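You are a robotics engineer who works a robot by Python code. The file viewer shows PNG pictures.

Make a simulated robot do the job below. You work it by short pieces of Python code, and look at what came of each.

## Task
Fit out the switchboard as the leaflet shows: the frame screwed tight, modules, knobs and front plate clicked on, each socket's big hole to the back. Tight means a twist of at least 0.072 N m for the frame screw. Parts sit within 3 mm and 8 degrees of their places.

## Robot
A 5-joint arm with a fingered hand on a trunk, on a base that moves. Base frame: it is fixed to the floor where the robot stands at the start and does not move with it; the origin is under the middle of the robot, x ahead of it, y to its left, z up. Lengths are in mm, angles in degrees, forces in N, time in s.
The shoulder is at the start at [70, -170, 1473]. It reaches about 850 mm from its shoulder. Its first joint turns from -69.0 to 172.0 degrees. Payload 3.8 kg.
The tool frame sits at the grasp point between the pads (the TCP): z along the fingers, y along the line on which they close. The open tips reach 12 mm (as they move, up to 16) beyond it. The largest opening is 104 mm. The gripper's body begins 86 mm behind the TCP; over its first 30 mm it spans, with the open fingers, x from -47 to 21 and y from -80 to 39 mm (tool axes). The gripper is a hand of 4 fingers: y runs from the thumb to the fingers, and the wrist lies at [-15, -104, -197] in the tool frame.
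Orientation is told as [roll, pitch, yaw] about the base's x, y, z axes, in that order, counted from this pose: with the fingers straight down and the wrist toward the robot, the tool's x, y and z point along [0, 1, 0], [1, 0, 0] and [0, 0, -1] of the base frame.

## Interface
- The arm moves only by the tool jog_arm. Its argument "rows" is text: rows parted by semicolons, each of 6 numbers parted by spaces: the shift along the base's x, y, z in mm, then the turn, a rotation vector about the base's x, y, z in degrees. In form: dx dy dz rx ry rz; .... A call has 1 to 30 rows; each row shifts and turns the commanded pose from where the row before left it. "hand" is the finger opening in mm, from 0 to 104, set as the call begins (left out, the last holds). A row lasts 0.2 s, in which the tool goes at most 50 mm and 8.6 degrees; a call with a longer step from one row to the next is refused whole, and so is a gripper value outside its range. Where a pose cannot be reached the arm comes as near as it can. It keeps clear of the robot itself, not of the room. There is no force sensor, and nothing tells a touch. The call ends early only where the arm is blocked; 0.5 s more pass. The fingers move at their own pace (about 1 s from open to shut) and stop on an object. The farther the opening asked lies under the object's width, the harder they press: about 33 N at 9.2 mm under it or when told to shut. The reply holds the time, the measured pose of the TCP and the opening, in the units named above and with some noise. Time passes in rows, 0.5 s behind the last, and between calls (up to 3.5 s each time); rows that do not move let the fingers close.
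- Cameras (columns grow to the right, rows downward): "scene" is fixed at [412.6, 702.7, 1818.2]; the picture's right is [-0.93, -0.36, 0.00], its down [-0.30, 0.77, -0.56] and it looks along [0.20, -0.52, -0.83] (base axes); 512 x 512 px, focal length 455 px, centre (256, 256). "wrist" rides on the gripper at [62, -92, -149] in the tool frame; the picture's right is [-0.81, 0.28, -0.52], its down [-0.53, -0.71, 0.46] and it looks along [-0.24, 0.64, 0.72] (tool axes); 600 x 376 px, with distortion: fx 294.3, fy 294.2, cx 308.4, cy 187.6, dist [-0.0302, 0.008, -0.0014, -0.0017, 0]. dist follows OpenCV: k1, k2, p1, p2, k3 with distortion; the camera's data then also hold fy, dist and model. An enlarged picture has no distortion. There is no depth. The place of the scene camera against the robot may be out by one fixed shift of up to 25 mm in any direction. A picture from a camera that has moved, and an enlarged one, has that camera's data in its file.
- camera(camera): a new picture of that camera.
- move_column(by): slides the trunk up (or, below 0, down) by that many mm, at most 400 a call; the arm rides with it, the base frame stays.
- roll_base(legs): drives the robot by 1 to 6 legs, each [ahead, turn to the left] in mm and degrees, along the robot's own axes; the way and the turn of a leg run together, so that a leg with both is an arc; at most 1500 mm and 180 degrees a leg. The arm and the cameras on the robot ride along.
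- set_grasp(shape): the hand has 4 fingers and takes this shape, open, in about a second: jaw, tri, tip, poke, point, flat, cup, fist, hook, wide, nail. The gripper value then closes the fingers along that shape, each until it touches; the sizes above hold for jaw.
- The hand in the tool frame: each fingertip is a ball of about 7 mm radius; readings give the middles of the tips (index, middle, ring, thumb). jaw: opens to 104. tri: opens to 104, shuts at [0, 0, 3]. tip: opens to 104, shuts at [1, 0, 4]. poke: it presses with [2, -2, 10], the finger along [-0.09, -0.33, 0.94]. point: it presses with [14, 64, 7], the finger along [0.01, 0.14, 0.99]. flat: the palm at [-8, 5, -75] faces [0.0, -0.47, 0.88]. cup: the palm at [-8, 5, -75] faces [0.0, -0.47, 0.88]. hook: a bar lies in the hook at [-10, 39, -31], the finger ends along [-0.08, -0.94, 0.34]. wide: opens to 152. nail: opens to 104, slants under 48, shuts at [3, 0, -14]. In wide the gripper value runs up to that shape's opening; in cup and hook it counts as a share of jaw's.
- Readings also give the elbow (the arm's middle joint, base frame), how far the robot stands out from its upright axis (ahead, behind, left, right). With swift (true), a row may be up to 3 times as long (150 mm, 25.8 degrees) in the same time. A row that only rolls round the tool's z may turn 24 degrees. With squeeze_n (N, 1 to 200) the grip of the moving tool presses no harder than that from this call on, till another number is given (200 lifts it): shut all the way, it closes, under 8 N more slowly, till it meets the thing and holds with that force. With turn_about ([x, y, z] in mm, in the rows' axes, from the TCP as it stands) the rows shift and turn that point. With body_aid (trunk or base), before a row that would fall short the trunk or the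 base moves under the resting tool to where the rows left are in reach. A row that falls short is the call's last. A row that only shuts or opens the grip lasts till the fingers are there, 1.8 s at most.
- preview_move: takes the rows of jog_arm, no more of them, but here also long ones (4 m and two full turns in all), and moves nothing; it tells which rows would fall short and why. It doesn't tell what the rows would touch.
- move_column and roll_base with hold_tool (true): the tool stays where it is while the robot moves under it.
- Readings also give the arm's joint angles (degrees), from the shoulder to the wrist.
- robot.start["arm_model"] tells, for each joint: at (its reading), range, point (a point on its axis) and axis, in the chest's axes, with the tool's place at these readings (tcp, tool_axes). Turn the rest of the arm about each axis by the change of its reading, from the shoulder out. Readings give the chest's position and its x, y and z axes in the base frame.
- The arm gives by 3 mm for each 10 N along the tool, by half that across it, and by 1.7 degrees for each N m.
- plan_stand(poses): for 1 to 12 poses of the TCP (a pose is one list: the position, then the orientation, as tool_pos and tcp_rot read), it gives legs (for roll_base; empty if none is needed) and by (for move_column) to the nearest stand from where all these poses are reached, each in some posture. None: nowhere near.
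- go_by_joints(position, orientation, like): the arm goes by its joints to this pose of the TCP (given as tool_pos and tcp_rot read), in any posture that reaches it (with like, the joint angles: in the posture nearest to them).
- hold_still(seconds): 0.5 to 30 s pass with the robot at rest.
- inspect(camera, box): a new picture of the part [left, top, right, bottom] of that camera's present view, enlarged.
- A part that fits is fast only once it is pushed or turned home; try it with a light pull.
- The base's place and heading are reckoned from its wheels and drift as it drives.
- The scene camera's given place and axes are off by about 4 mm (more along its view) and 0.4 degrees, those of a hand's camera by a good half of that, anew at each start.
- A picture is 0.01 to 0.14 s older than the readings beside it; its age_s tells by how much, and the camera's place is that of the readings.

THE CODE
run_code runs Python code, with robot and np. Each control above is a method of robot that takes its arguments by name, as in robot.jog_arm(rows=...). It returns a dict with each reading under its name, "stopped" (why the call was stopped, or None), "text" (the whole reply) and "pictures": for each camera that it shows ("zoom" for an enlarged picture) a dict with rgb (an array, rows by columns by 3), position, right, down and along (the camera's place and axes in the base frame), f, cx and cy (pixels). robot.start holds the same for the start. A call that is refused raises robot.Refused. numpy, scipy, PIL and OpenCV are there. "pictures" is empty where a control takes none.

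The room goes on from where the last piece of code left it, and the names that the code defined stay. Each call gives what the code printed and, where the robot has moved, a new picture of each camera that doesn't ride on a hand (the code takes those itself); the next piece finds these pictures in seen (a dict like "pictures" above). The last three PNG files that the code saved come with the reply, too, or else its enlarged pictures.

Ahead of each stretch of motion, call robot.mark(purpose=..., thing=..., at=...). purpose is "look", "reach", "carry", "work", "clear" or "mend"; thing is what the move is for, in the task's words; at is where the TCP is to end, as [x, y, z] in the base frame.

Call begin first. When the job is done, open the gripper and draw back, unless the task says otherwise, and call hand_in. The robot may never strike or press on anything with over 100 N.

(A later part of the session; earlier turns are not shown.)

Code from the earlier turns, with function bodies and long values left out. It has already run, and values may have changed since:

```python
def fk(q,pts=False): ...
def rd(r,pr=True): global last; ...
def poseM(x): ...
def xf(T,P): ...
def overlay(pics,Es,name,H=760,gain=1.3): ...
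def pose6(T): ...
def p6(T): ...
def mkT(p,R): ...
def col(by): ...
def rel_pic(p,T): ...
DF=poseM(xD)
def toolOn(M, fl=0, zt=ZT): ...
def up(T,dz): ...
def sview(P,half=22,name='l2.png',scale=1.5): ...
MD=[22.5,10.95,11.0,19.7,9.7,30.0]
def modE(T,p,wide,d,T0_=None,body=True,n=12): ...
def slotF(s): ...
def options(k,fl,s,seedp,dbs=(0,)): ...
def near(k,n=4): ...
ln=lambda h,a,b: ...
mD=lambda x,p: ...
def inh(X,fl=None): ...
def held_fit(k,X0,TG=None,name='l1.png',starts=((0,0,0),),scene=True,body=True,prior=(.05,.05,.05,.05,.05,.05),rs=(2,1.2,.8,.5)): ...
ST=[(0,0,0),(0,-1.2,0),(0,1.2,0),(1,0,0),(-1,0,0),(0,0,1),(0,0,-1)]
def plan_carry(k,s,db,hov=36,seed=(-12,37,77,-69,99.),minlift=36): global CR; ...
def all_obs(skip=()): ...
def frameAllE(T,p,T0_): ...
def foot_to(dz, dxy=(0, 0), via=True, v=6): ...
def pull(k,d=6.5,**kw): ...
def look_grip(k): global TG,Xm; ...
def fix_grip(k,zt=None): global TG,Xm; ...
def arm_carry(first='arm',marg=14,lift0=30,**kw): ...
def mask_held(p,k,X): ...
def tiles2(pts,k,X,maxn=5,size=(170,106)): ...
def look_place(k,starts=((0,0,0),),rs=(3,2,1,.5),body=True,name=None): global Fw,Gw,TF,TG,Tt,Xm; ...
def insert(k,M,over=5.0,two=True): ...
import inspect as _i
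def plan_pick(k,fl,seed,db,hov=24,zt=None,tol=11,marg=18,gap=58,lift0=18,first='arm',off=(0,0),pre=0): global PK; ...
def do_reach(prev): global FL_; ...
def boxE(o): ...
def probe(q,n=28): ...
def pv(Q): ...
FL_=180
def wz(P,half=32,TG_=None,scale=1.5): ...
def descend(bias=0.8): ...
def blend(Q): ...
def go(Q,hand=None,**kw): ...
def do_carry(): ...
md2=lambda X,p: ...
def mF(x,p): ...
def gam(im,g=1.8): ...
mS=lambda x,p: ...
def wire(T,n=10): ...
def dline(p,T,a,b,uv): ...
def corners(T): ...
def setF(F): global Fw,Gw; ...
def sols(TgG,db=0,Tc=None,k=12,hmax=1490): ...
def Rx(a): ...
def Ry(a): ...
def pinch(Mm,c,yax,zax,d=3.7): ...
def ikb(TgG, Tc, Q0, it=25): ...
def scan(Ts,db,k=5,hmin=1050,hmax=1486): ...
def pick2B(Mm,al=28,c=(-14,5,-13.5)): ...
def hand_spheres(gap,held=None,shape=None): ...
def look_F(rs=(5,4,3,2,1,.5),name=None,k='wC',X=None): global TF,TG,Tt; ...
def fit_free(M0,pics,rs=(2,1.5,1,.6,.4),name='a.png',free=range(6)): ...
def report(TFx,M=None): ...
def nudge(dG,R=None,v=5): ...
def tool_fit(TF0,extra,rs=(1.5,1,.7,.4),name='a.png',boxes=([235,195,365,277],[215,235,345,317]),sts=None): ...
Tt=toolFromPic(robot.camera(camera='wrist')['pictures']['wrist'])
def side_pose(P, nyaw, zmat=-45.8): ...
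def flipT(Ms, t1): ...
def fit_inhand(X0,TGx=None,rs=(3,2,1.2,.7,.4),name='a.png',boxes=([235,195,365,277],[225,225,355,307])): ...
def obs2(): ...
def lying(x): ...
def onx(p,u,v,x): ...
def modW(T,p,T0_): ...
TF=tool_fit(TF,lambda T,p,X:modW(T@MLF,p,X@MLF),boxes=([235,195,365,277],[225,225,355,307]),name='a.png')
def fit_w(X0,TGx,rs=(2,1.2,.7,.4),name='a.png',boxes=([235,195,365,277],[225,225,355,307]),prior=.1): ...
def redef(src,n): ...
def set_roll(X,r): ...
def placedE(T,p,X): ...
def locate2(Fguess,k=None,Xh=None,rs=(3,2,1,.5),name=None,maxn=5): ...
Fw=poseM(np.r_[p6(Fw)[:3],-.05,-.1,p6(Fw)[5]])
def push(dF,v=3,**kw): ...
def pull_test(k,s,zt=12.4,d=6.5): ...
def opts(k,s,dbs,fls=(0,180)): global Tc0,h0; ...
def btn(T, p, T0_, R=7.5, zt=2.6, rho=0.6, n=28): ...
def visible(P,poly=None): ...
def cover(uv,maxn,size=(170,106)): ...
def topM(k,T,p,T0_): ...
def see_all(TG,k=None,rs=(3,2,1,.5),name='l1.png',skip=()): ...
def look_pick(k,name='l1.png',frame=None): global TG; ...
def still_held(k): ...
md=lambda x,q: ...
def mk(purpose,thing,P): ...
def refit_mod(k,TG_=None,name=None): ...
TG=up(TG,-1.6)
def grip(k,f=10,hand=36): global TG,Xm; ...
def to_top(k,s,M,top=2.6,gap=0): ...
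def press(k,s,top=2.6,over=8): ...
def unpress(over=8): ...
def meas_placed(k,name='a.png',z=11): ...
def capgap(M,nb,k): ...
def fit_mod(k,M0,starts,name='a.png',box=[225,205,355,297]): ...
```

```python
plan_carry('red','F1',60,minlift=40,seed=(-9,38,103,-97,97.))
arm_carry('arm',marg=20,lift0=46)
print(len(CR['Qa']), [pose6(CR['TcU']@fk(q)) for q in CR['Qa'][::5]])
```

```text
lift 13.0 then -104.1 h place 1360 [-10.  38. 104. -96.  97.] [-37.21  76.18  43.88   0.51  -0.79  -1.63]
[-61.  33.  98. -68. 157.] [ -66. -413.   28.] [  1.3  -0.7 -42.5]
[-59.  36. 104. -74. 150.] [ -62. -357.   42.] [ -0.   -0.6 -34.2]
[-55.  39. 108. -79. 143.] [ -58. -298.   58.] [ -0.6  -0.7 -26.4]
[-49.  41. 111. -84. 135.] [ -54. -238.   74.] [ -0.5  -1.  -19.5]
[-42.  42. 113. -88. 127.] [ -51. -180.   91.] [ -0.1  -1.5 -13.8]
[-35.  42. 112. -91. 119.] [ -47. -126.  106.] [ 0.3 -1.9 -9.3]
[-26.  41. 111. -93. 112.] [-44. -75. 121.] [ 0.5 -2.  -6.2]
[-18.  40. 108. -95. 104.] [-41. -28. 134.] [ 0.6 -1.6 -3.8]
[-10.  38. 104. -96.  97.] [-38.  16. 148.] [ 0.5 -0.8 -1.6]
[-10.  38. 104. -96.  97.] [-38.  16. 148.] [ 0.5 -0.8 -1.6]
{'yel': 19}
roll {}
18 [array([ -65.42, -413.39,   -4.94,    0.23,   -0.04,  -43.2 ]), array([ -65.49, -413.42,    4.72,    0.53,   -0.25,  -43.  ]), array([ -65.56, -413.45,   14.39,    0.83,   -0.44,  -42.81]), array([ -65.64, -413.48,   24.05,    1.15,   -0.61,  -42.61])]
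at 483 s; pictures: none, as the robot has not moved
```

```python
do_carry()
M=look_place('red',starts=ST,rs=(5,4,3,2,1,.5),name='a.png')
```

```text
t 483.5 tcp [474.4, -263.4, 850.1] [0.4, 0.0, -57.2] gap 39.1 q [-55.9  29.8  90.1 -64.3 153.1] base [66.5, -77.1, 75.4] chest [68.4, -76.6, 1484.9]  
n 85 sd [0.13 0.07 0.21 0.21 0.16 0.11]
held [ 0.12 -0.25  0.06  0.   -0.11  1.08]
t 487.3 tcp [603.0, 146.9, 1004.8] [0.8, -0.8, -15.9] gap 38.8 q [-10.1  38.3 104.4 -96.5  97.6] base [66.5, -77.1, 75.4] chest [68.6, -76.4, 1484.8]  
   cmd [ 604.92  147.04 1003.13    0.7    -0.79  -15.65] dq [-0.14  0.09  0.45 -0.37  0.26]
n 94 sd [0.14 0.09 0.23 0.1  0.15 0.12]
held [-0.07 -0.1   0.09 -0.02 -0.44  1.33]
t 488.8 tcp [619.3, 203.3, 1005.8] [0.8, -0.8, -15.9] gap 39.1 q [-10.1  38.3 104.5 -96.6  97.6] base [81.9, -19.8, 75.2] chest [83.3, -19.8, 1485.6]  
t 490.6 tcp [619.1, 204.1, 903.3] [0.9, -0.8, -15.9] gap 39.1 q [-10.1  38.2 104.2 -96.3  97.6] base [81.8, -19.9, 75.2] chest [82.4, -18.0, 1383.4]  
frame fit [ 0.76  0.51 -1.72 -0.19  0.08 -0.01] inl [115, 113, 111]
n 182 sd [0.09 0.08 0.15 0.11 0.12 0.1 ]
in hand [-0.67 -1.33  0.39 -0.93 -2.84  0.78] 
module [-38.71  76.73  48.6    0.06  -3.31   2.08] foot [-36.98  76.83  18.65] slot [-36.    78.75]
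at 491 s; pictures: scene, a.png, l1.png
```

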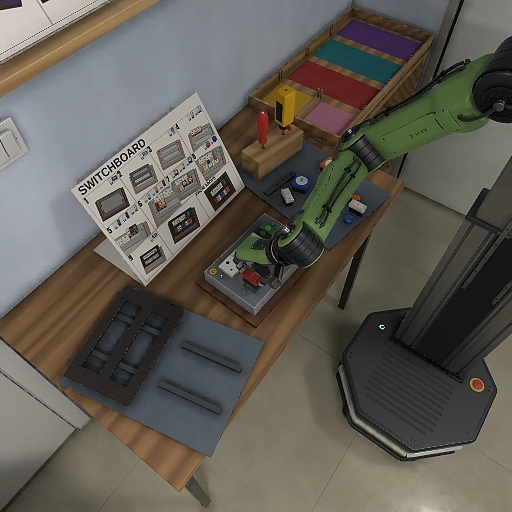

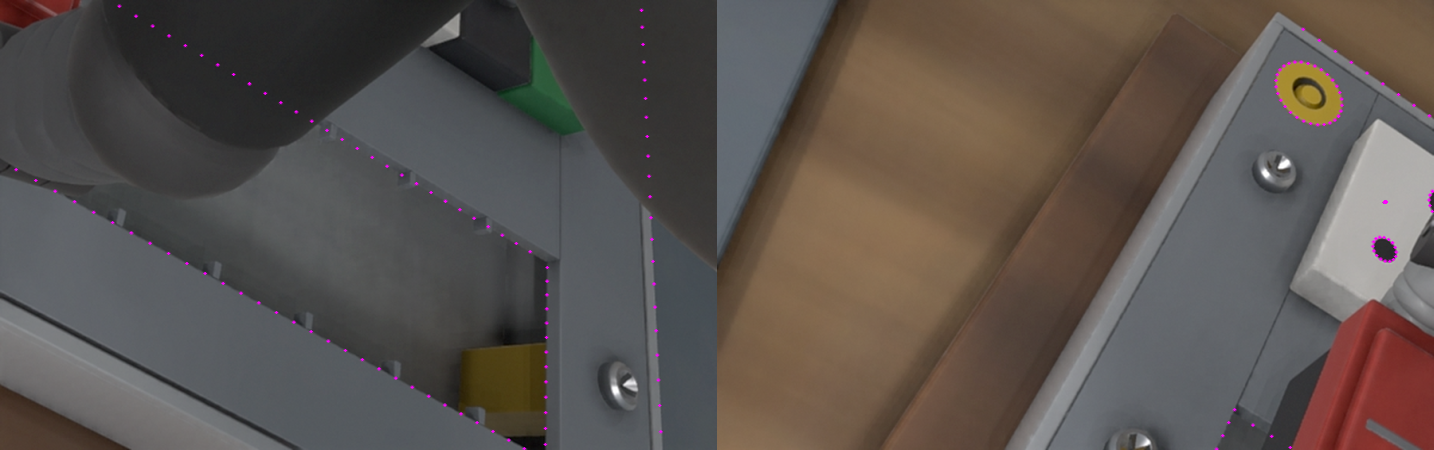

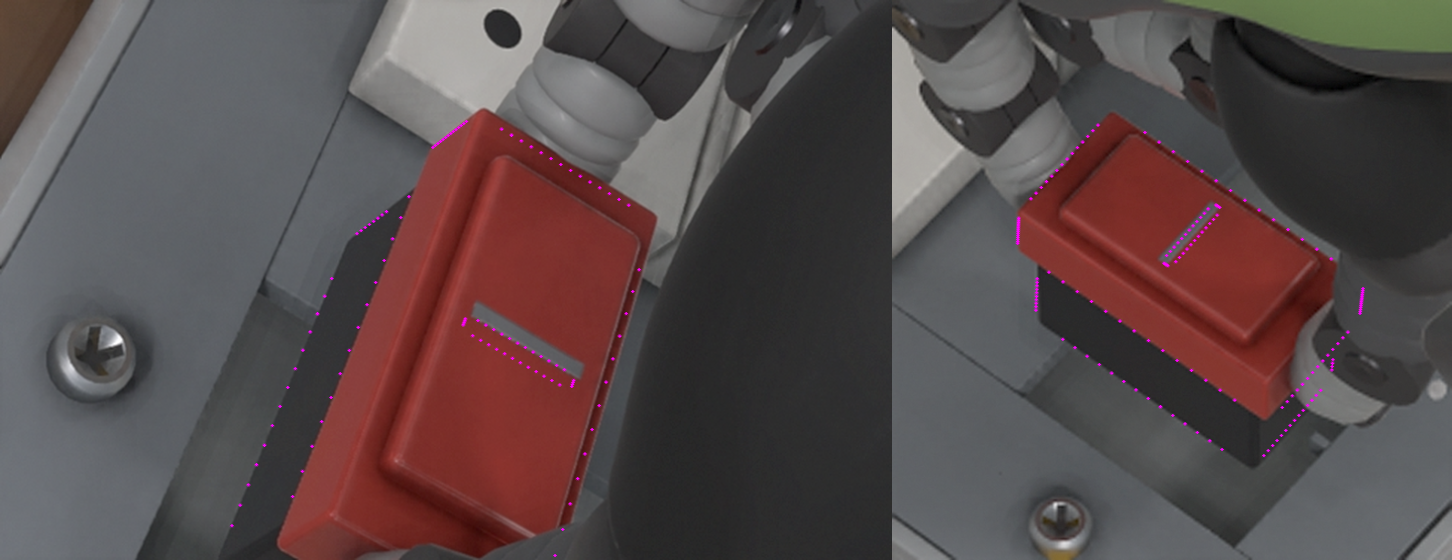

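```python
def X_of(h): return np.linalg.inv(toolOn(np.eye(4),FL_,0))@poseM(np.array(h,float))
X1=X_of([-0.84,-0.55,3.0,-0.6,-0.5,-0.3])
X2=held_fit('red',X1,None,scene=False,name=None,rs=(1,.7,.5,.4)); print(inh(X2))
X3=held_fit('red',X2,TG,scene=True,rs=(1,.7,.5,.4)); print(inh(X3), p6(TF@X3), pose6(TF))
```

```text
n 108 sd [0.23 0.14 0.4  0.12 0.18 0.09]
[-0.89 -0.68  3.04 -0.52 -0.59 -0.15]
n 183 sd [0.08 0.08 0.15 0.11 0.12 0.1 ]
[-0.69 -1.32  0.42 -0.94 -2.86  0.78] [-38.73  76.74  48.63   0.05  -3.32   2.08] [-37.36  78.1   48.24   0.99  -0.45   1.35]
at 491 s; pictures: l1.png
```

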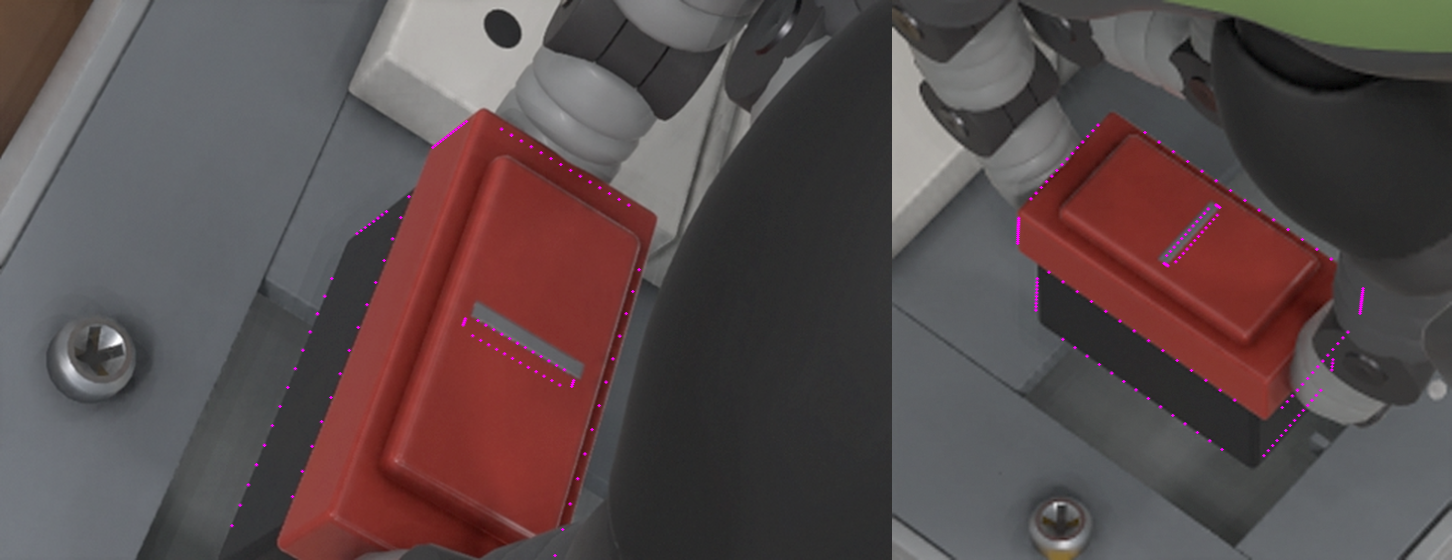

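```python
Xm=X2
pS=rel_pic(sview(xf(TG@Xm,[0,0,-12]),half=24,name=None,scale=1.2),DF)
M0=TF@Xm
md=lambda x,p:np.vstack([modE(mkT(x[:3],np.eye(3))@M0,p,False,MD,T0_=M0,body=True,n=14)]+topM('red',mkT(x[:3],np.eye(3))@M0,p,M0)+[frameAllE(np.eye(4),p,np.eye(4)),placedE(np.eye(4),p,np.eye(4))])
overlay([pS],[md(np.zeros(3),pS)],'a.png',H=900)
```

```text
at 491 s; pictures: a.png
```

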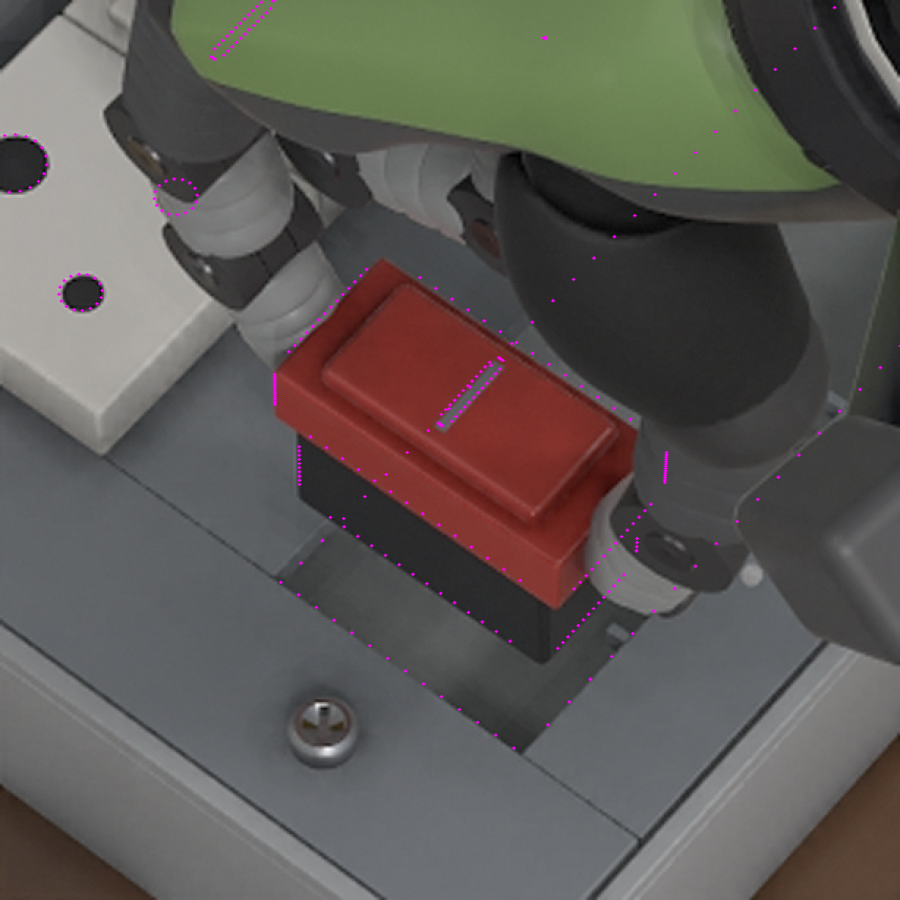

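```python
src='''def joint_place(k,name='l1.png',rs=(1.2,.8,.6,.4),body=True,pX=(1,1,1.5,.3,.3,.1)):
    global TF,TG,Xm,Fw,Gw,Tt
    w=robot.camera(camera='wrist')['pictures']['wrist']; Tt=toolFromPic(w); X=np.linalg.inv(TF); c={'position':CAM[:3,3],'along':CAM[:3,2]}
    pf=tiles2(frameAllE(X,c,X)[:,:3],k,Xm,5); Ep=placedE(X,c,X)[:-1]
    if len(Ep): pf+=tiles2(Ep[:,:3],k,Xm,2)
    pm=[mask_poly(tz([235,195,365,277],None,1.5),HP),mask_poly(tz([225,225,355,307],None,1.5),HP)]
    pS=rel_pic(sview(xf(TG@Xm,[0,0,-12]),half=17,name=None,scale=1.2),DF); TF0=TF.copy(); X0=Xm.copy(); M0=TF0@X0
    TFx=lambda x:mkT(TF0[:3,3]+x[:3],poseM(np.r_[0,0,0,x[3:6]])[:3,:3]@TF0[:3,:3]); Xx=lambda x:X0@poseM(x[6:])
    mE=lambda T,p,T_:np.vstack([modE(T,p,k in WIDE,MD,T0_=T_,body=body,n=14)]+topM(k,T,p,T_))
    def md(x,p):
        if p is pS: return mE(TFx(x)@Xx(x),p,M0)
        if any(p is a for a in pm): return mE(Xx(x),p,X0)
        Y=np.linalg.inv(TFx(x)); return np.vstack([frameAllE(Y,p,X),placedE(Y,p,X)])
    x=efit(pm+[pS]+pf,md,np.zeros(12),range(12),rs=rs,prior=lambda y:np.r_[y[6:]*np.array(pX)*.15,y[3:5]*.2],pr=False); print('joint',x.round(2),'n',efit.n,'sd',efit.sd)
    TF=TFx(x); Xm=Xx(x); TG=DF@TF; Fw=Tt@np.linalg.inv(TF); Gw=Fw@np.linalg.inv(DF)
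    if name: overlay([pm[0],pS],[md(x,p) for p in(pm[0],pS)],name,H=560); overlay([pf[0],pf[-2]],[md(x,p) for p in(pf[0],pf[-2])],'a.png',H=450)
    M=TF@Xm@mkT(np.zeros(3),Rz(CR['fl'])); print('TF',pose6(TF),'in hand',inh(Xm),'\\nmodule',p6(M),'foot',xf(M,[0,0,-30]),'slot',slotF(CR['s'])[:2,3]); return M
'''
redef(src,'joint_place')
M=joint_place('red')
```

```text
joint [-0.03  0.06 -1.04 -0.21 -0.41 -0.    0.1  -0.03 -0.18 -0.08  0.08 -0.03] n 308 sd [0.06 0.06 0.12 0.02 0.04 0.02 0.14 0.09 0.25 0.09 0.12 0.09]
TF [-37.39  78.16  47.2    0.78  -0.86   1.35] in hand [-0.79 -0.71  2.86 -0.6  -0.52 -0.18] 
module [-38.91  77.38  50.03   0.18  -1.37   1.15] foot [-38.19  77.49  20.04] slot [-36.    78.75]
at 491 s; pictures: l1.png, a.png
```

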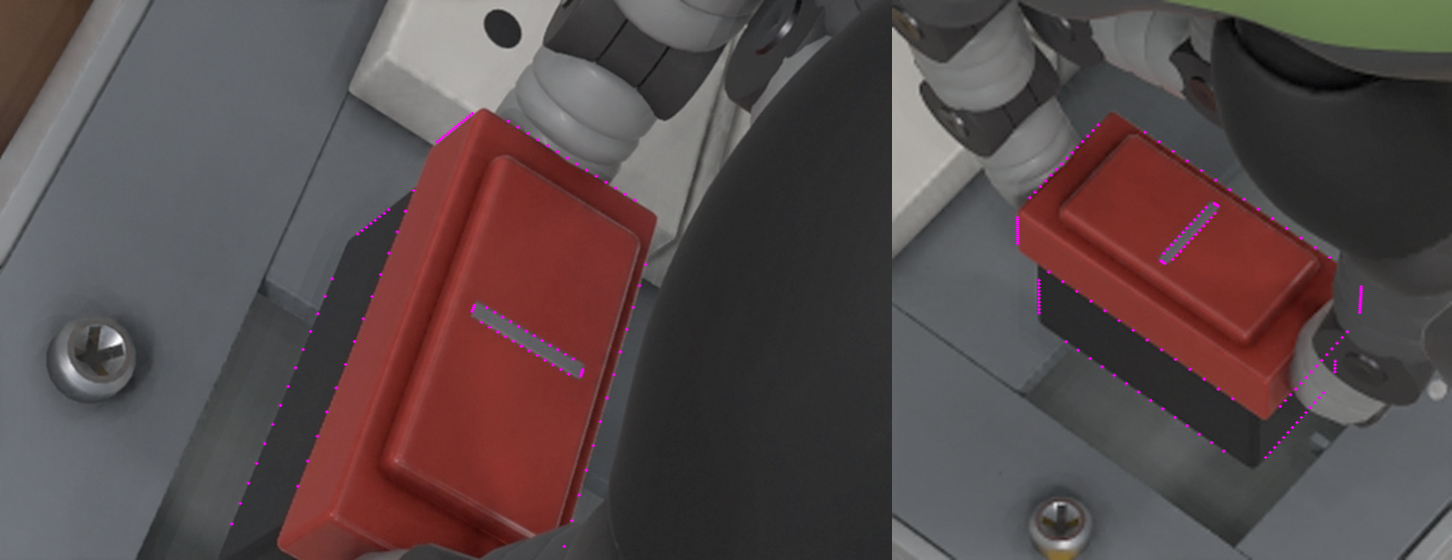

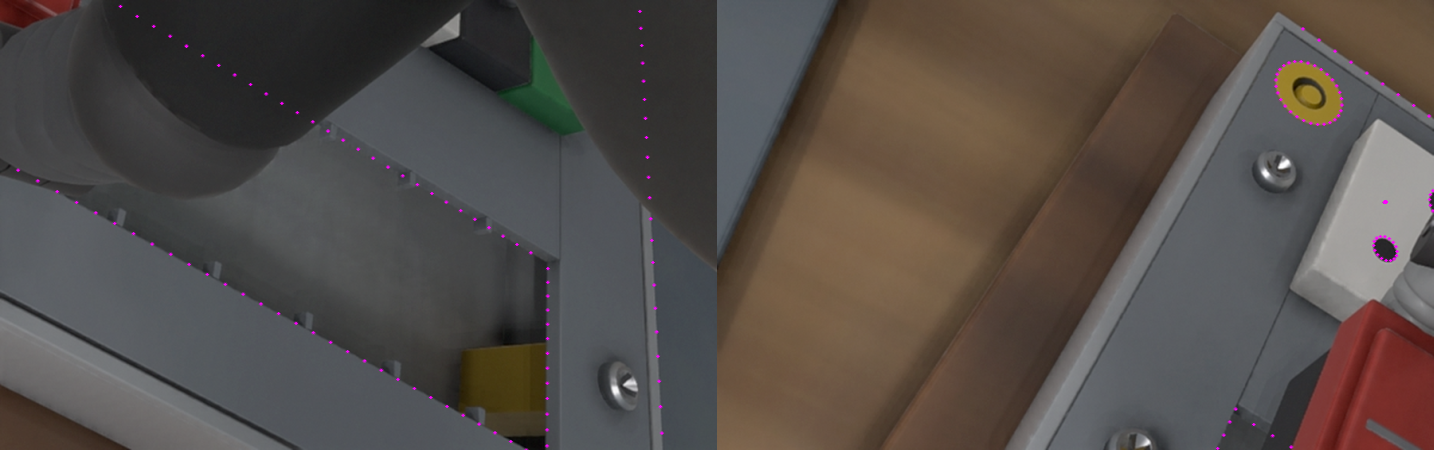

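```python
foot_to(22,(0,0),lean=0,yaw=0)
def lookJ(k,**kw):
    global Tt,TF,TG
    Tt,F=locate2(Fw,k,Xm,rs=(2,1.5,1,.5)); TF=np.linalg.inv(F)@Tt; TG=DF@TF; return joint_place(k,**kw)
M=lookJ('red')
```

```text
end module [-36.14  78.76  33.    -0.03  -0.26  -0.  ]
t 491.9 tcp [622.8, 205.3, 885.3] [0.5, 0.5, -16.9] gap 38.9 q [ -9.1  36.8 100.2 -93.9  97.5] base [81.8, -19.9, 75.2] chest [82.8, -17.8, 1383.4]  
   cmd [621.11 205.57 884.91   0.58   0.35 -16.98] dq [-0.   -0.11 -0.09  0.   -0.15]
frame fit [-0.22 -2.28  1.07 -0.01 -0.18 -0.15] inl [89, 72, 71, 67, 65, 62, 62]
joint [-0.04  0.01 -0.27 -0.07 -0.15  0.01 -0.05  0.    0.07  0.06  0.12 -0.12] n 254 sd [0.07 0.05 0.09 0.02 0.05 0.03 0.19 0.1  0.31 0.09 0.15 0.09]
TF [-34.56  79.3   29.08   0.3    0.36   0.18] in hand [-0.84 -0.7   2.93 -0.54 -0.4  -0.31] 
module [-36.09  78.57  32.02  -0.24  -0.04  -0.13] foot [-36.07  78.45   2.02] slot [-36.    78.75]
at 492 s; pictures: scene, l1.png, a.png
```

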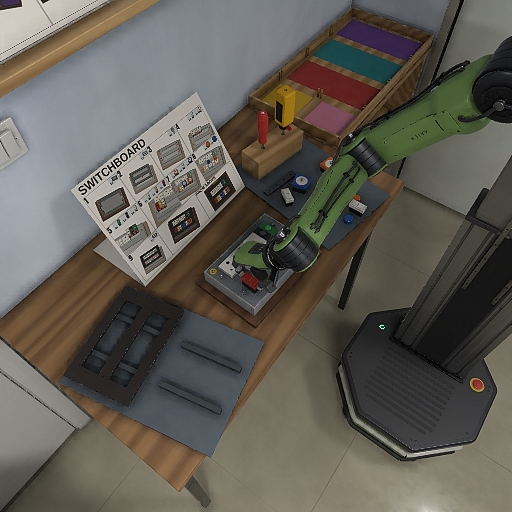

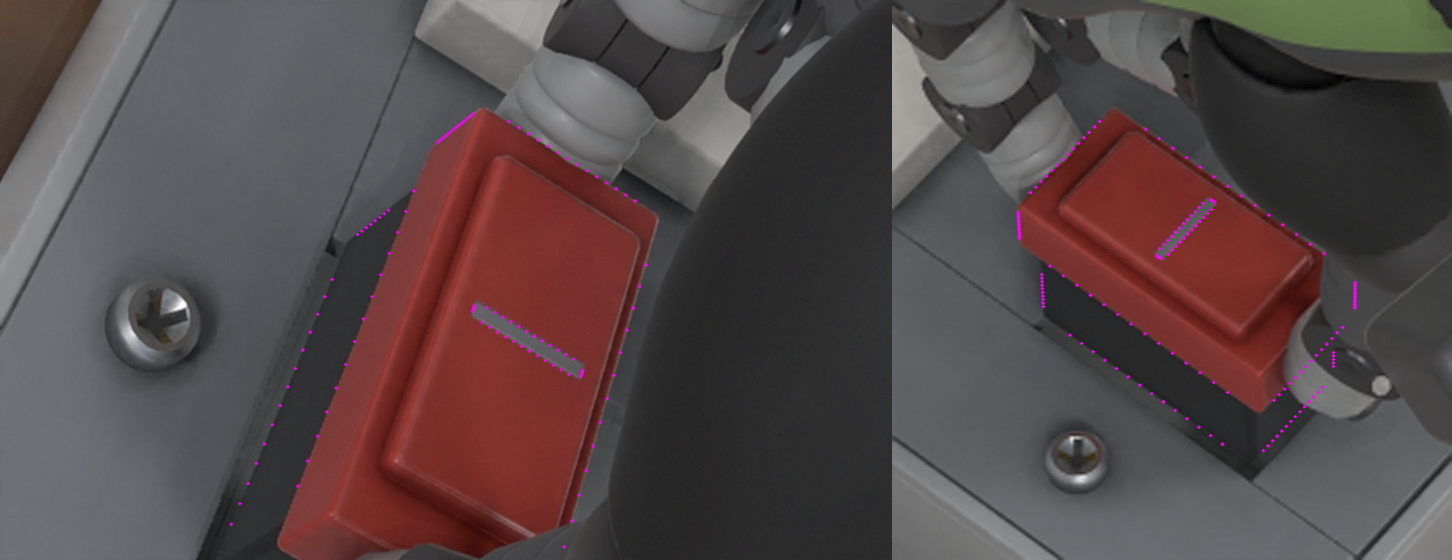

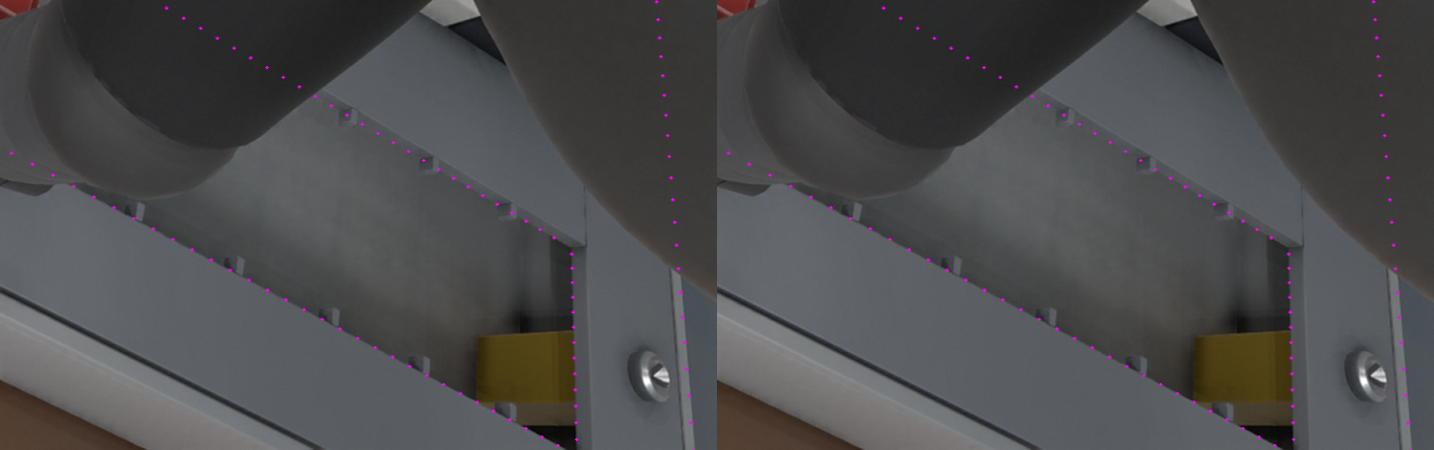

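```python
col(-8.5)
M=lookJ('red')
```

```text
t 492.7 tcp [622.0, 205.1, 876.6] [0.5, 0.1, -16.9] gap 38.9 q [ -9.1  37.1 100.6 -94.2  97.5] base [81.8, -19.9, 75.2] chest [83.8, -19.3, 1371.9]  
frame fit [-0.2   1.3  -0.92 -0.09 -0.28  0.09] inl [83, 82, 69, 67, 59, 59, 56]
joint [-0.07  0.03 -0.46 -0.15 -0.27  0.02 -0.07 -0.04  0.11 -0.83 -1.24  0.1 ] n 226 sd [0.1  0.07 0.12 0.04 0.06 0.04 0.23 0.13 0.39 0.13 0.14 0.16]
TF [-34.18  79.36  21.17   0.36   0.14   0.23] in hand [-0.92 -0.74  3.05 -1.37 -1.64 -0.19] 
module [-35.79  78.59  24.22  -1.01  -1.5    0.03] foot [-35.    78.06  -5.77] slot [-36.    78.75]
at 493 s; pictures: scene, l1.png, a.png
```

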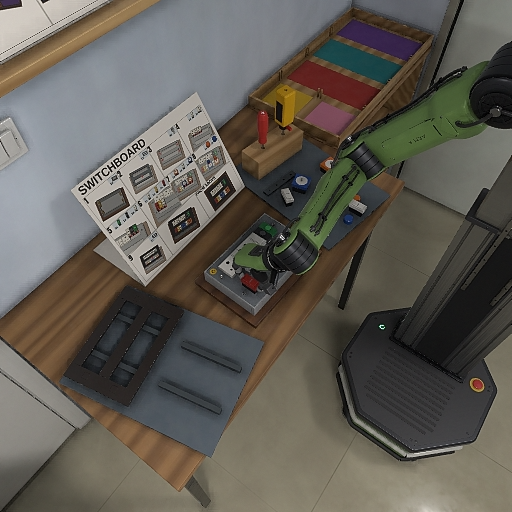

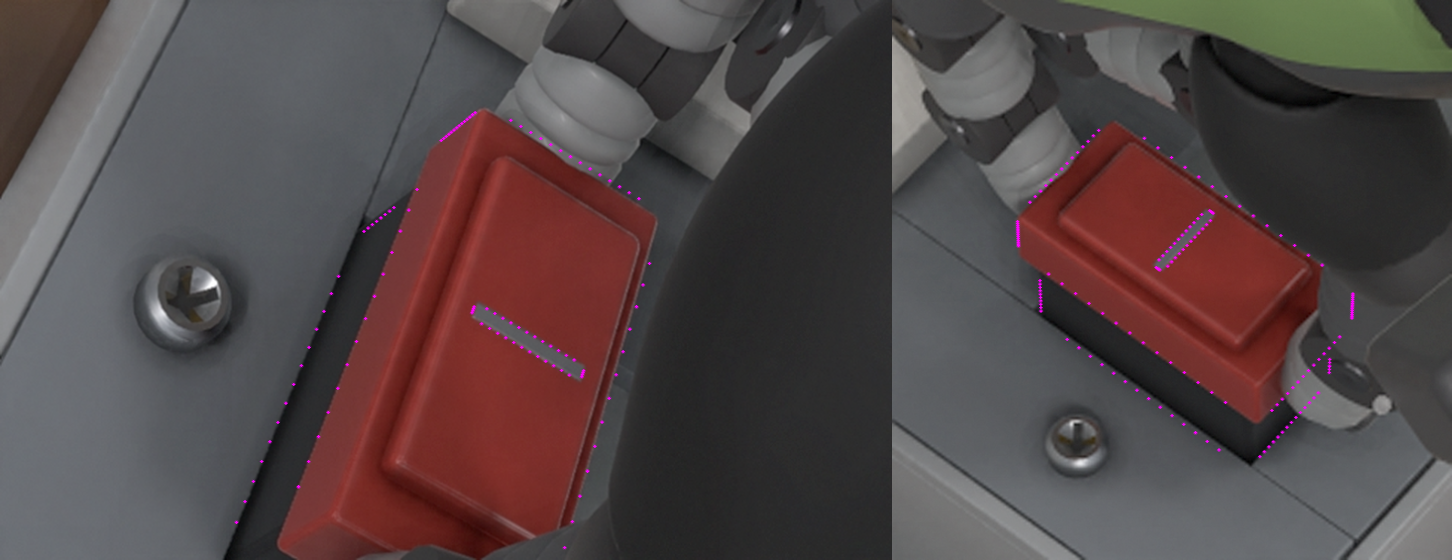

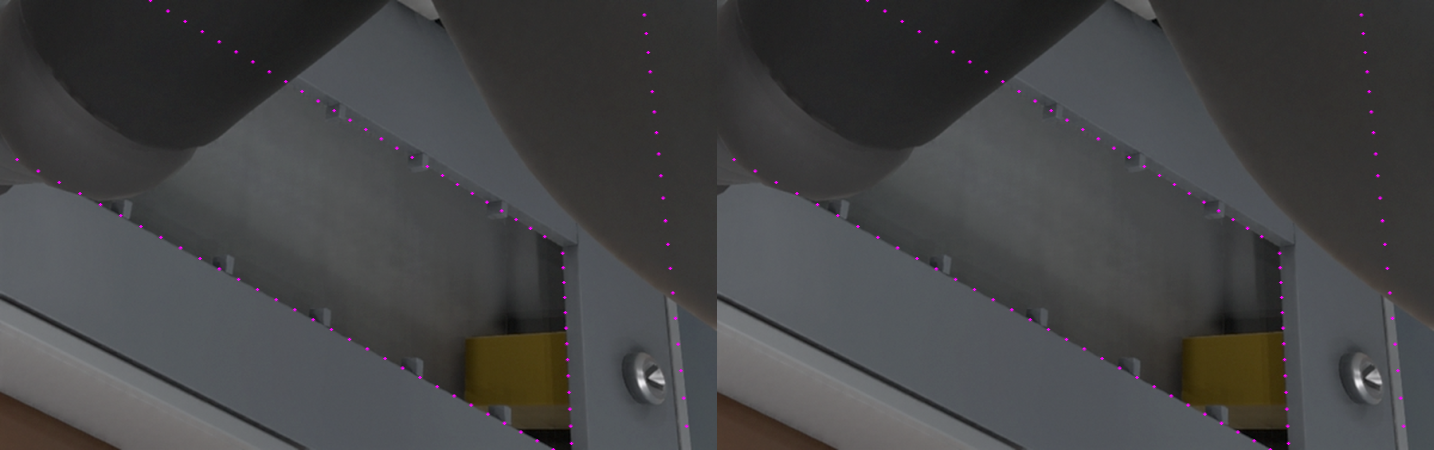

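```python
Xm=X_of([-0.84,-0.7,2.95,-0.55,-0.45,-0.25])
mk('work','red module',xf(DF,[-34.5,79.3,12]))
push([.1,-.6,-9],v=4)
M=lookJ('red',body=False)
```

```text
t 493.5 tcp [622.4, 203.9, 867.4] [0.7, 0.7, -16.8] gap 39.0 q [ -9.1  36.6  99.3 -92.8  97.5] base [81.8, -19.9, 75.2] chest [84.2, -18.8, 1373.5]  
   cmd [623.29 203.95 868.54   0.56   0.68 -16.79] dq [ 0.04  0.04  0.2  -0.27  0.04]
frame fit [ 0.36  0.63 -1.09 -0.01 -0.17  0.06] inl [85, 85, 84, 83, 58, 58, 52]
joint [-0.1  -0.05 -0.04 -0.   -0.07  0.05 -0.24  0.04  0.81  0.09  0.5   0.05] n 238 sd [0.06 0.05 0.09 0.02 0.05 0.03 0.17 0.1  0.27 0.22 0.18 0.09]
TF [-34.46  79.65  14.14   0.46   0.73   0.22] in hand [-1.09 -0.65  3.76 -0.46  0.05 -0.21] 
module [-36.2   78.97  17.92  -0.     0.79   0.02] foot [-36.61  78.97 -12.08] slot [-36.    78.75]
at 494 s; pictures: scene, l1.png, a.png
```

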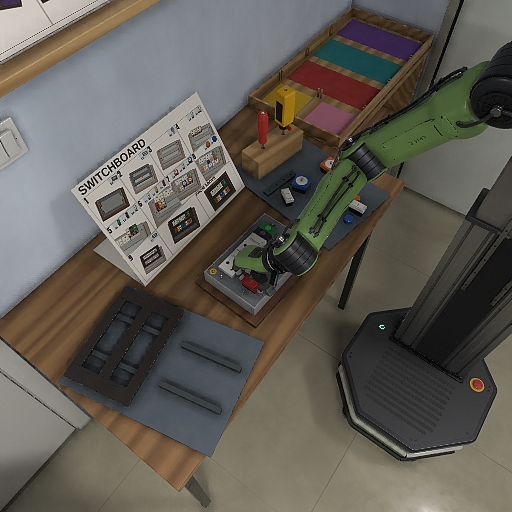

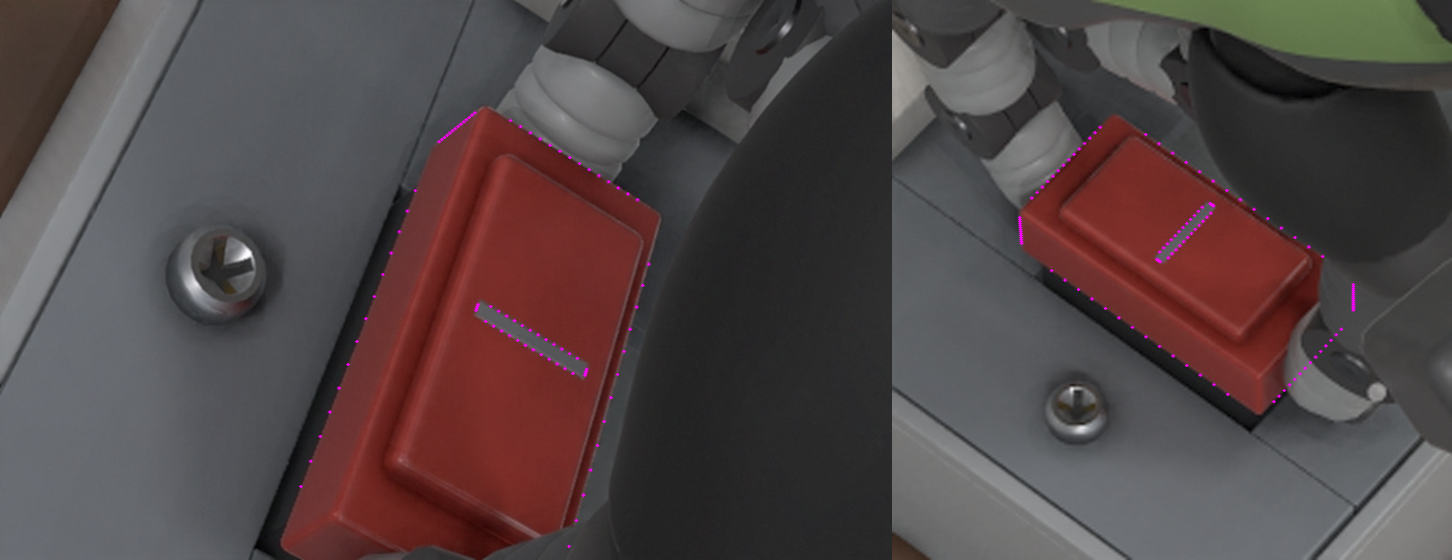

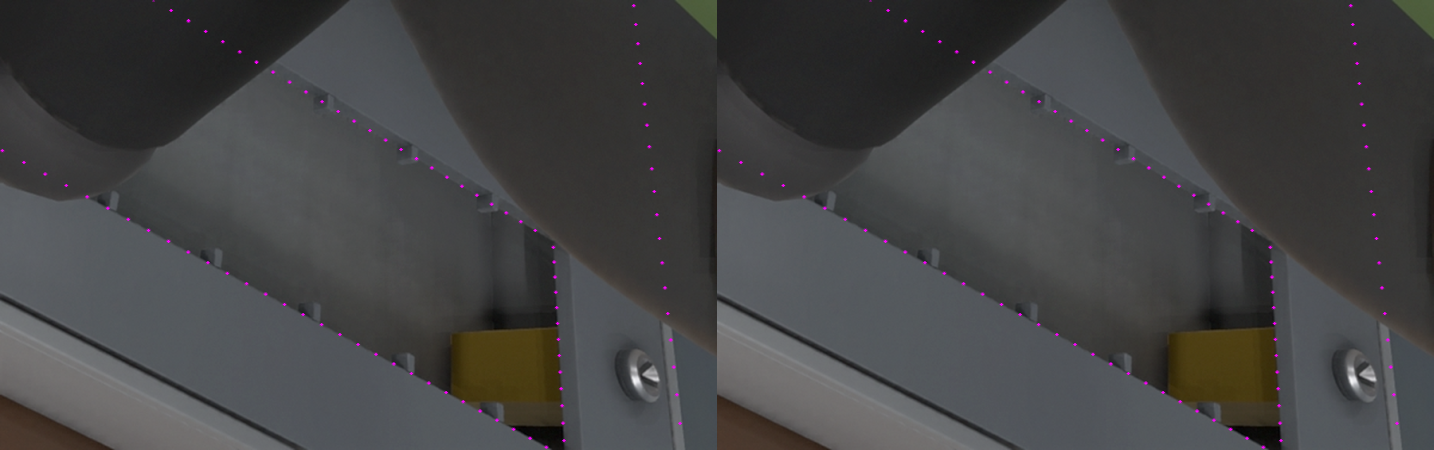

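```python
OPEN=53
redef(_i.getsource(to_top).replace('hand=54','hand=OPEN'),'to_top'); redef(_i.getsource(pull_test).replace('hand=54','hand=OPEN'),'pull_test')
Mc=to_top('red','F1',M,top=3)
```

```text
t 495.9 tcp [620.1, 202.4, 888.5] [0.3, -0.5, -17.5] gap 53.2 q [ -9.3  37.7 102.9 -97.   97.9] base [81.8, -19.9, 75.2] chest [83.7, -18.8, 1372.5]  
   cmd [620.98 203.35 889.21   0.05  -0.64 -17.11] dq [-0.19 -0.13 -0.06  0.19  0.37]
t 498.4 tcp [620.2, 202.6, 888.1] [0.3, -0.5, -17.5] gap 0.0 q [ -9.2  37.7 102.8 -96.9  97.9] base [81.8, -19.9, 75.2] chest [83.7, -18.9, 1372.5]  
frame fit [ 0.73  0.29  0.02 -0.22 -0.13  0.04] inl [118, 117, 117]
TF [-35.59  77.24  33.08   0.31  -0.24  -0.25]
[[1.8, 2.6, 4.0], [-8.9, -3.8, -47.0], [-24.9, -6.4, -55.0], [0.0, -9.3, 3.8]]
red 95 [-36.41  78.84  18.24   3.09   0.96   1.17]
at 499 s; pictures: scene, a.png
```

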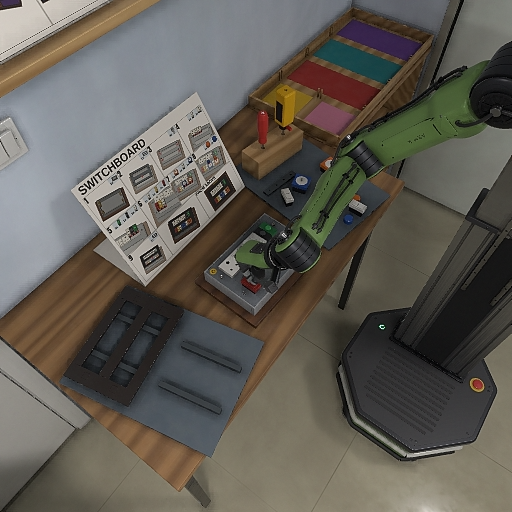

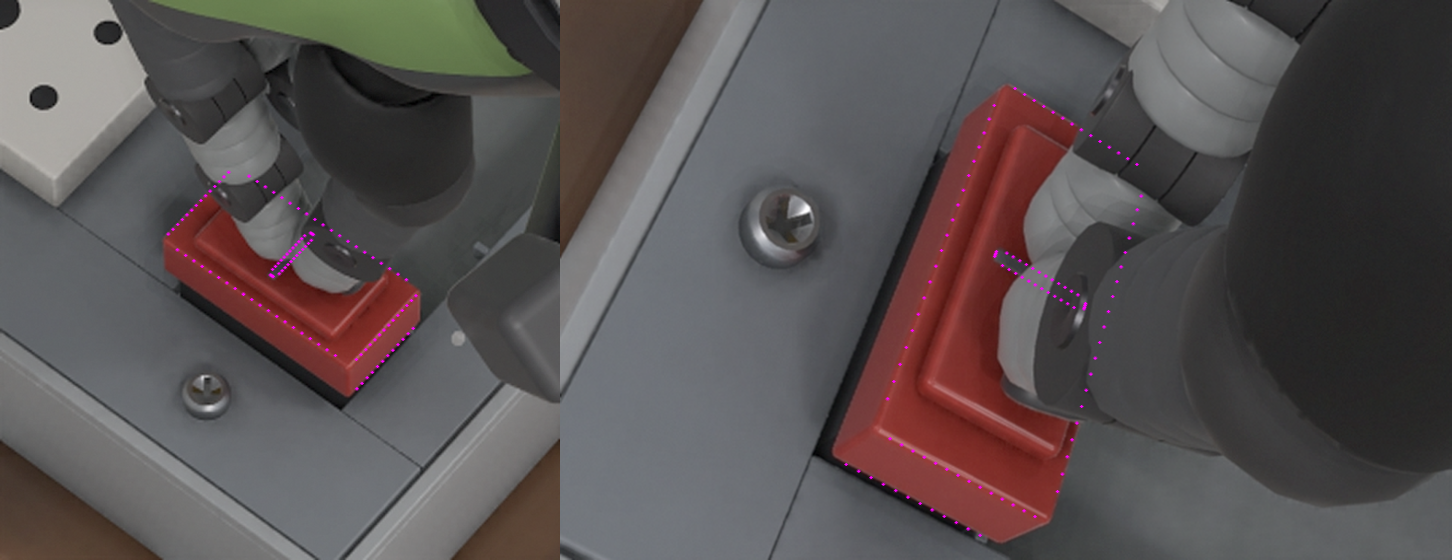

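```python
mk('work','red module',xf(DF,[-33,78,24]))
Mp=press('red','F1',top=3,over=8)
```

```text
t 500.1 tcp [622.7, 203.8, 878.7] [0.8, -0.1, -17.1] gap 0.0 q [ -9.1  37.3 100.5 -94.2  97.9] base [81.9, -19.8, 75.2] chest [80.4, -18.8, 1374.0]  
   cmd [621.57 200.48 873.77   0.37   0.03 -17.3 ] dq [ 0.41  0.19  0.67 -0.67 -0.12]
frame fit [-0.27 -1.06 -0.43 -0.04 -0.21  0.  ] inl [102, 101, 100]
TF [-33.15  78.94  23.65   0.79   0.07  -0.02]
[[3.0, -3.1, 1.4], [-7.6, -3.6, -49.6], [-24.7, -6.0, -57.5], [-6.9, -1.1, -0.6]]
red 103 [-36.49  78.32  11.55   4.61   1.51  -0.01]
at 500 s; pictures: scene, a.png
```

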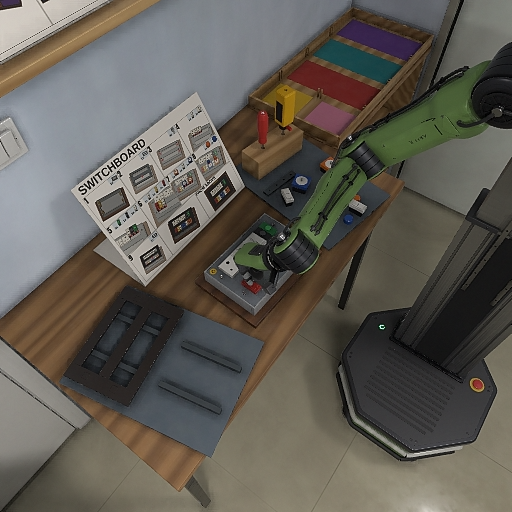

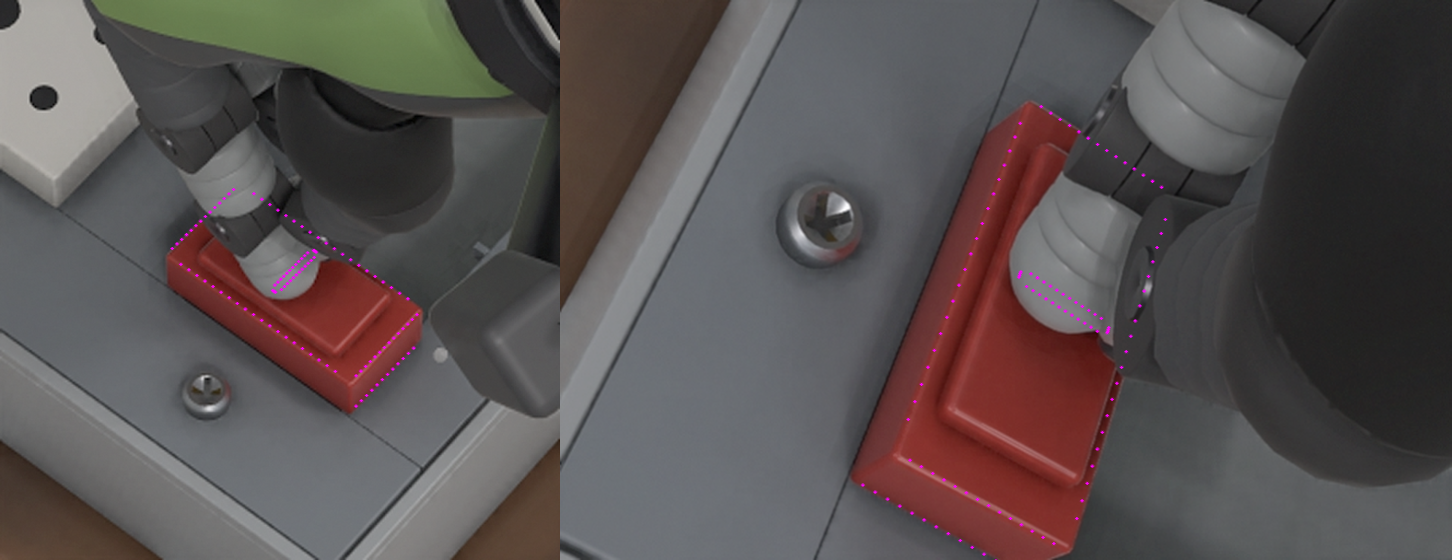

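```python
unpress()
print(last['fingertips'])
Mp=pull_test('red','F1')
```

```text
t 501.2 tcp [624.5, 202.1, 883.1] [0.1, -0.5, -17.3] gap 0.0 q [ -9.1  37.6 101.5 -95.8  97.6] base [81.8, -19.9, 75.2] chest [82.5, -18.3, 1372.0]  
   cmd [622.83 207.24 887.35   0.63  -0.54 -17.23] dq [-0.47 -0.15 -0.61  0.5  -0.06]
frame fit [-0.24  0.58  0.5  -0.19 -0.16 -0.12] inl [108, 106, 106]
TF [-32.04  77.46  28.33   0.15  -0.18  -0.14]
[[3.0, -3.1, 1.4], [-8.3, -4.0, -56.9], [-24.7, -5.3, -63.5], [-7.2, -0.8, -0.2]]
t 503.9 tcp [619.8, 205.0, 868.4] [-0.1, 1.1, -16.8] gap 53.1 q [ -8.6  36.2  98.9 -93.4  96.8] base [81.8, -19.9, 75.2] chest [82.6, -18.3, 1372.0]  
   cmd [619.72 204.42 866.09  -0.01   0.94 -17.03] dq [ 0.14 -0.03  0.03 -0.22 -0.25]
frame fit [ 0.35 -0.35 -0.31 -0.02 -0.05  0.07] inl [97, 97, 97]
TF [-36.21  79.16  12.91  -0.05   1.29   0.25]
t 505.0 tcp [619.5, 204.4, 868.0] [-0.1, 1.1, -16.8] gap 41.2 q [ -8.7  36.2  98.9 -93.4  96.8] base [81.8, -19.9, 75.2] chest [82.7, -18.3, 1372.0]  
[[0.5, 27.3, 4.0], [-7.8, -3.1, -50.6], [-25.4, -7.2, -58.9], [0.4, -29.5, 3.2]]
t 506.1 tcp [620.3, 202.8, 874.8] [0.2, 0.5, -17.0] gap 35.0 q [ -8.9  36.7 100.3 -94.4  97.3] base [81.8, -19.9, 75.2] chest [82.5, -18.4, 1372.1]  
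   cmd [619.12 204.06 872.82  -0.3    0.54 -16.97] dq [-0.15  0.09  0.25  0.21  0.43]
[[-0.7, 22.3, 2.8], [-8.2, -4.7, -55.2], [-25.0, -6.5, -62.5], [1.0, -22.9, 2.6]]
frame fit [ 0.12  0.16 -0.46 -0.   -0.13  0.  ] inl [96, 95, 90]
TF [-36.15  78.83  20.29   0.35   0.78   0.19]
red 97 [-37.05  78.95  12.65   5.57  -0.64   1.16]
at 506 s; pictures: scene, a.png
```

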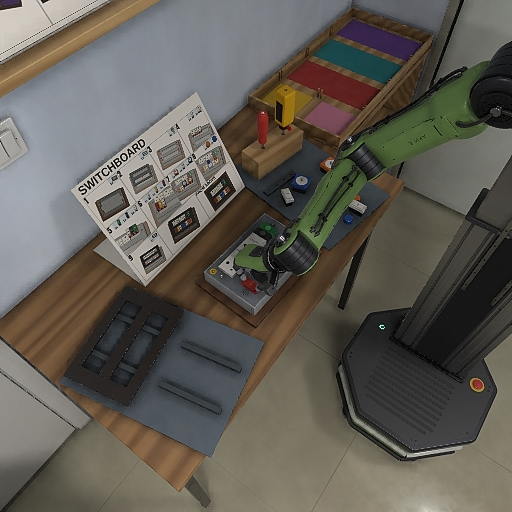

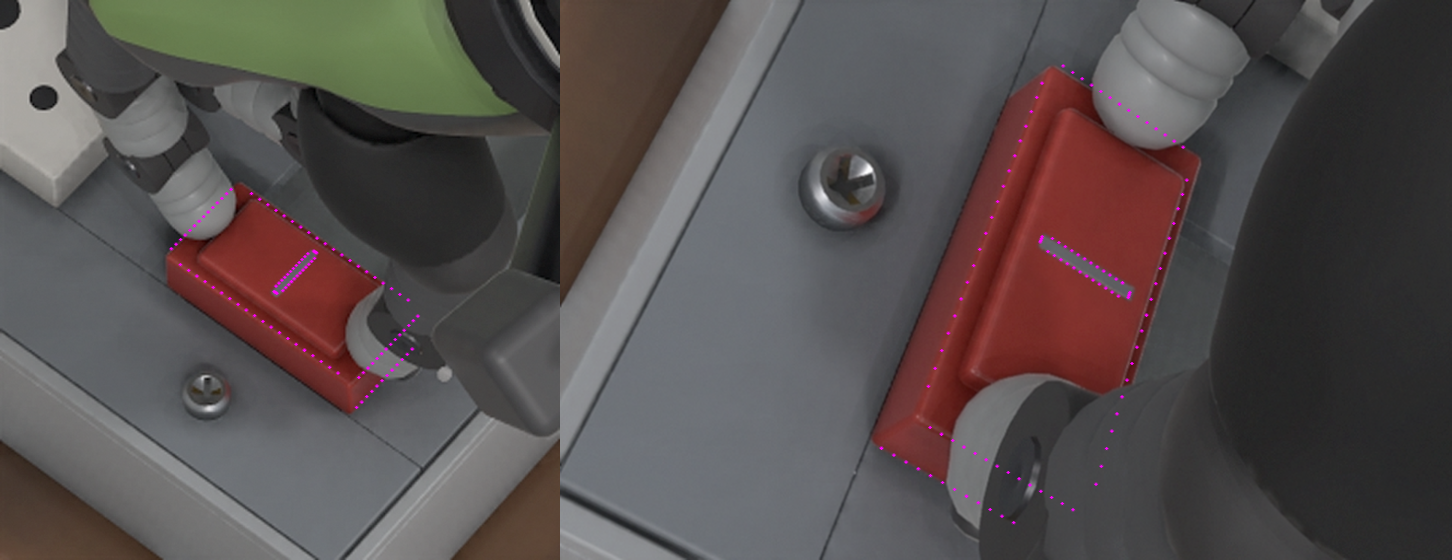

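```python
src='''def fit_mod(k,M0,starts,name='a.png',box=[225,205,355,297]):
    pS=rel_pic(sview(xf(DF@M0,[0,0,-3]),half=22,name=None,scale=1.5),DF); zS=withT(mask_poly(tz(box,None,1.5),HP),TF@CAM); best=None; w=(22.2 if k in WIDE else 10.95)
    for Mi in starts:
        md=lambda x,p:np.vstack([box_sil(p,Mi@poseM(x),np.array([0,0,-5.5]),[22.5,w,5.5],.8,n=20,T0_=Mi)]+topM(k,Mi@poseM(x),p,Mi))
        try: x=efit([pS,zS],md,np.zeros(6),(0,1,2),rs=(1.5,1,.6),pr=False); x=efit([pS,zS],md,x,range(6),rs=(.6,.4),prior=lambda y:y*[.1,.1,.05,.2,.15,.1],pr=False)
        except RuntimeError: continue
        if best is None or efit.n>best[0]: best=(efit.n,Mi@poseM(x),[md(x,p) for p in(pS,zS)])
    overlay([pS,zS],best[2],name,H=560); print(k,best[0],p6(best[1])); return best[1]
'''
fit_mod_old=fit_mod; redef(src,'fit_mod'); S0=slotF('F1'); Mp=fit_mod('red',S0,[S0,up(S0,1.5),up(S0,3)])
```

```text
red 146 [-36.4   78.49  11.42  -0.35   0.75  -0.42]
at 506 s; pictures: a.png
```

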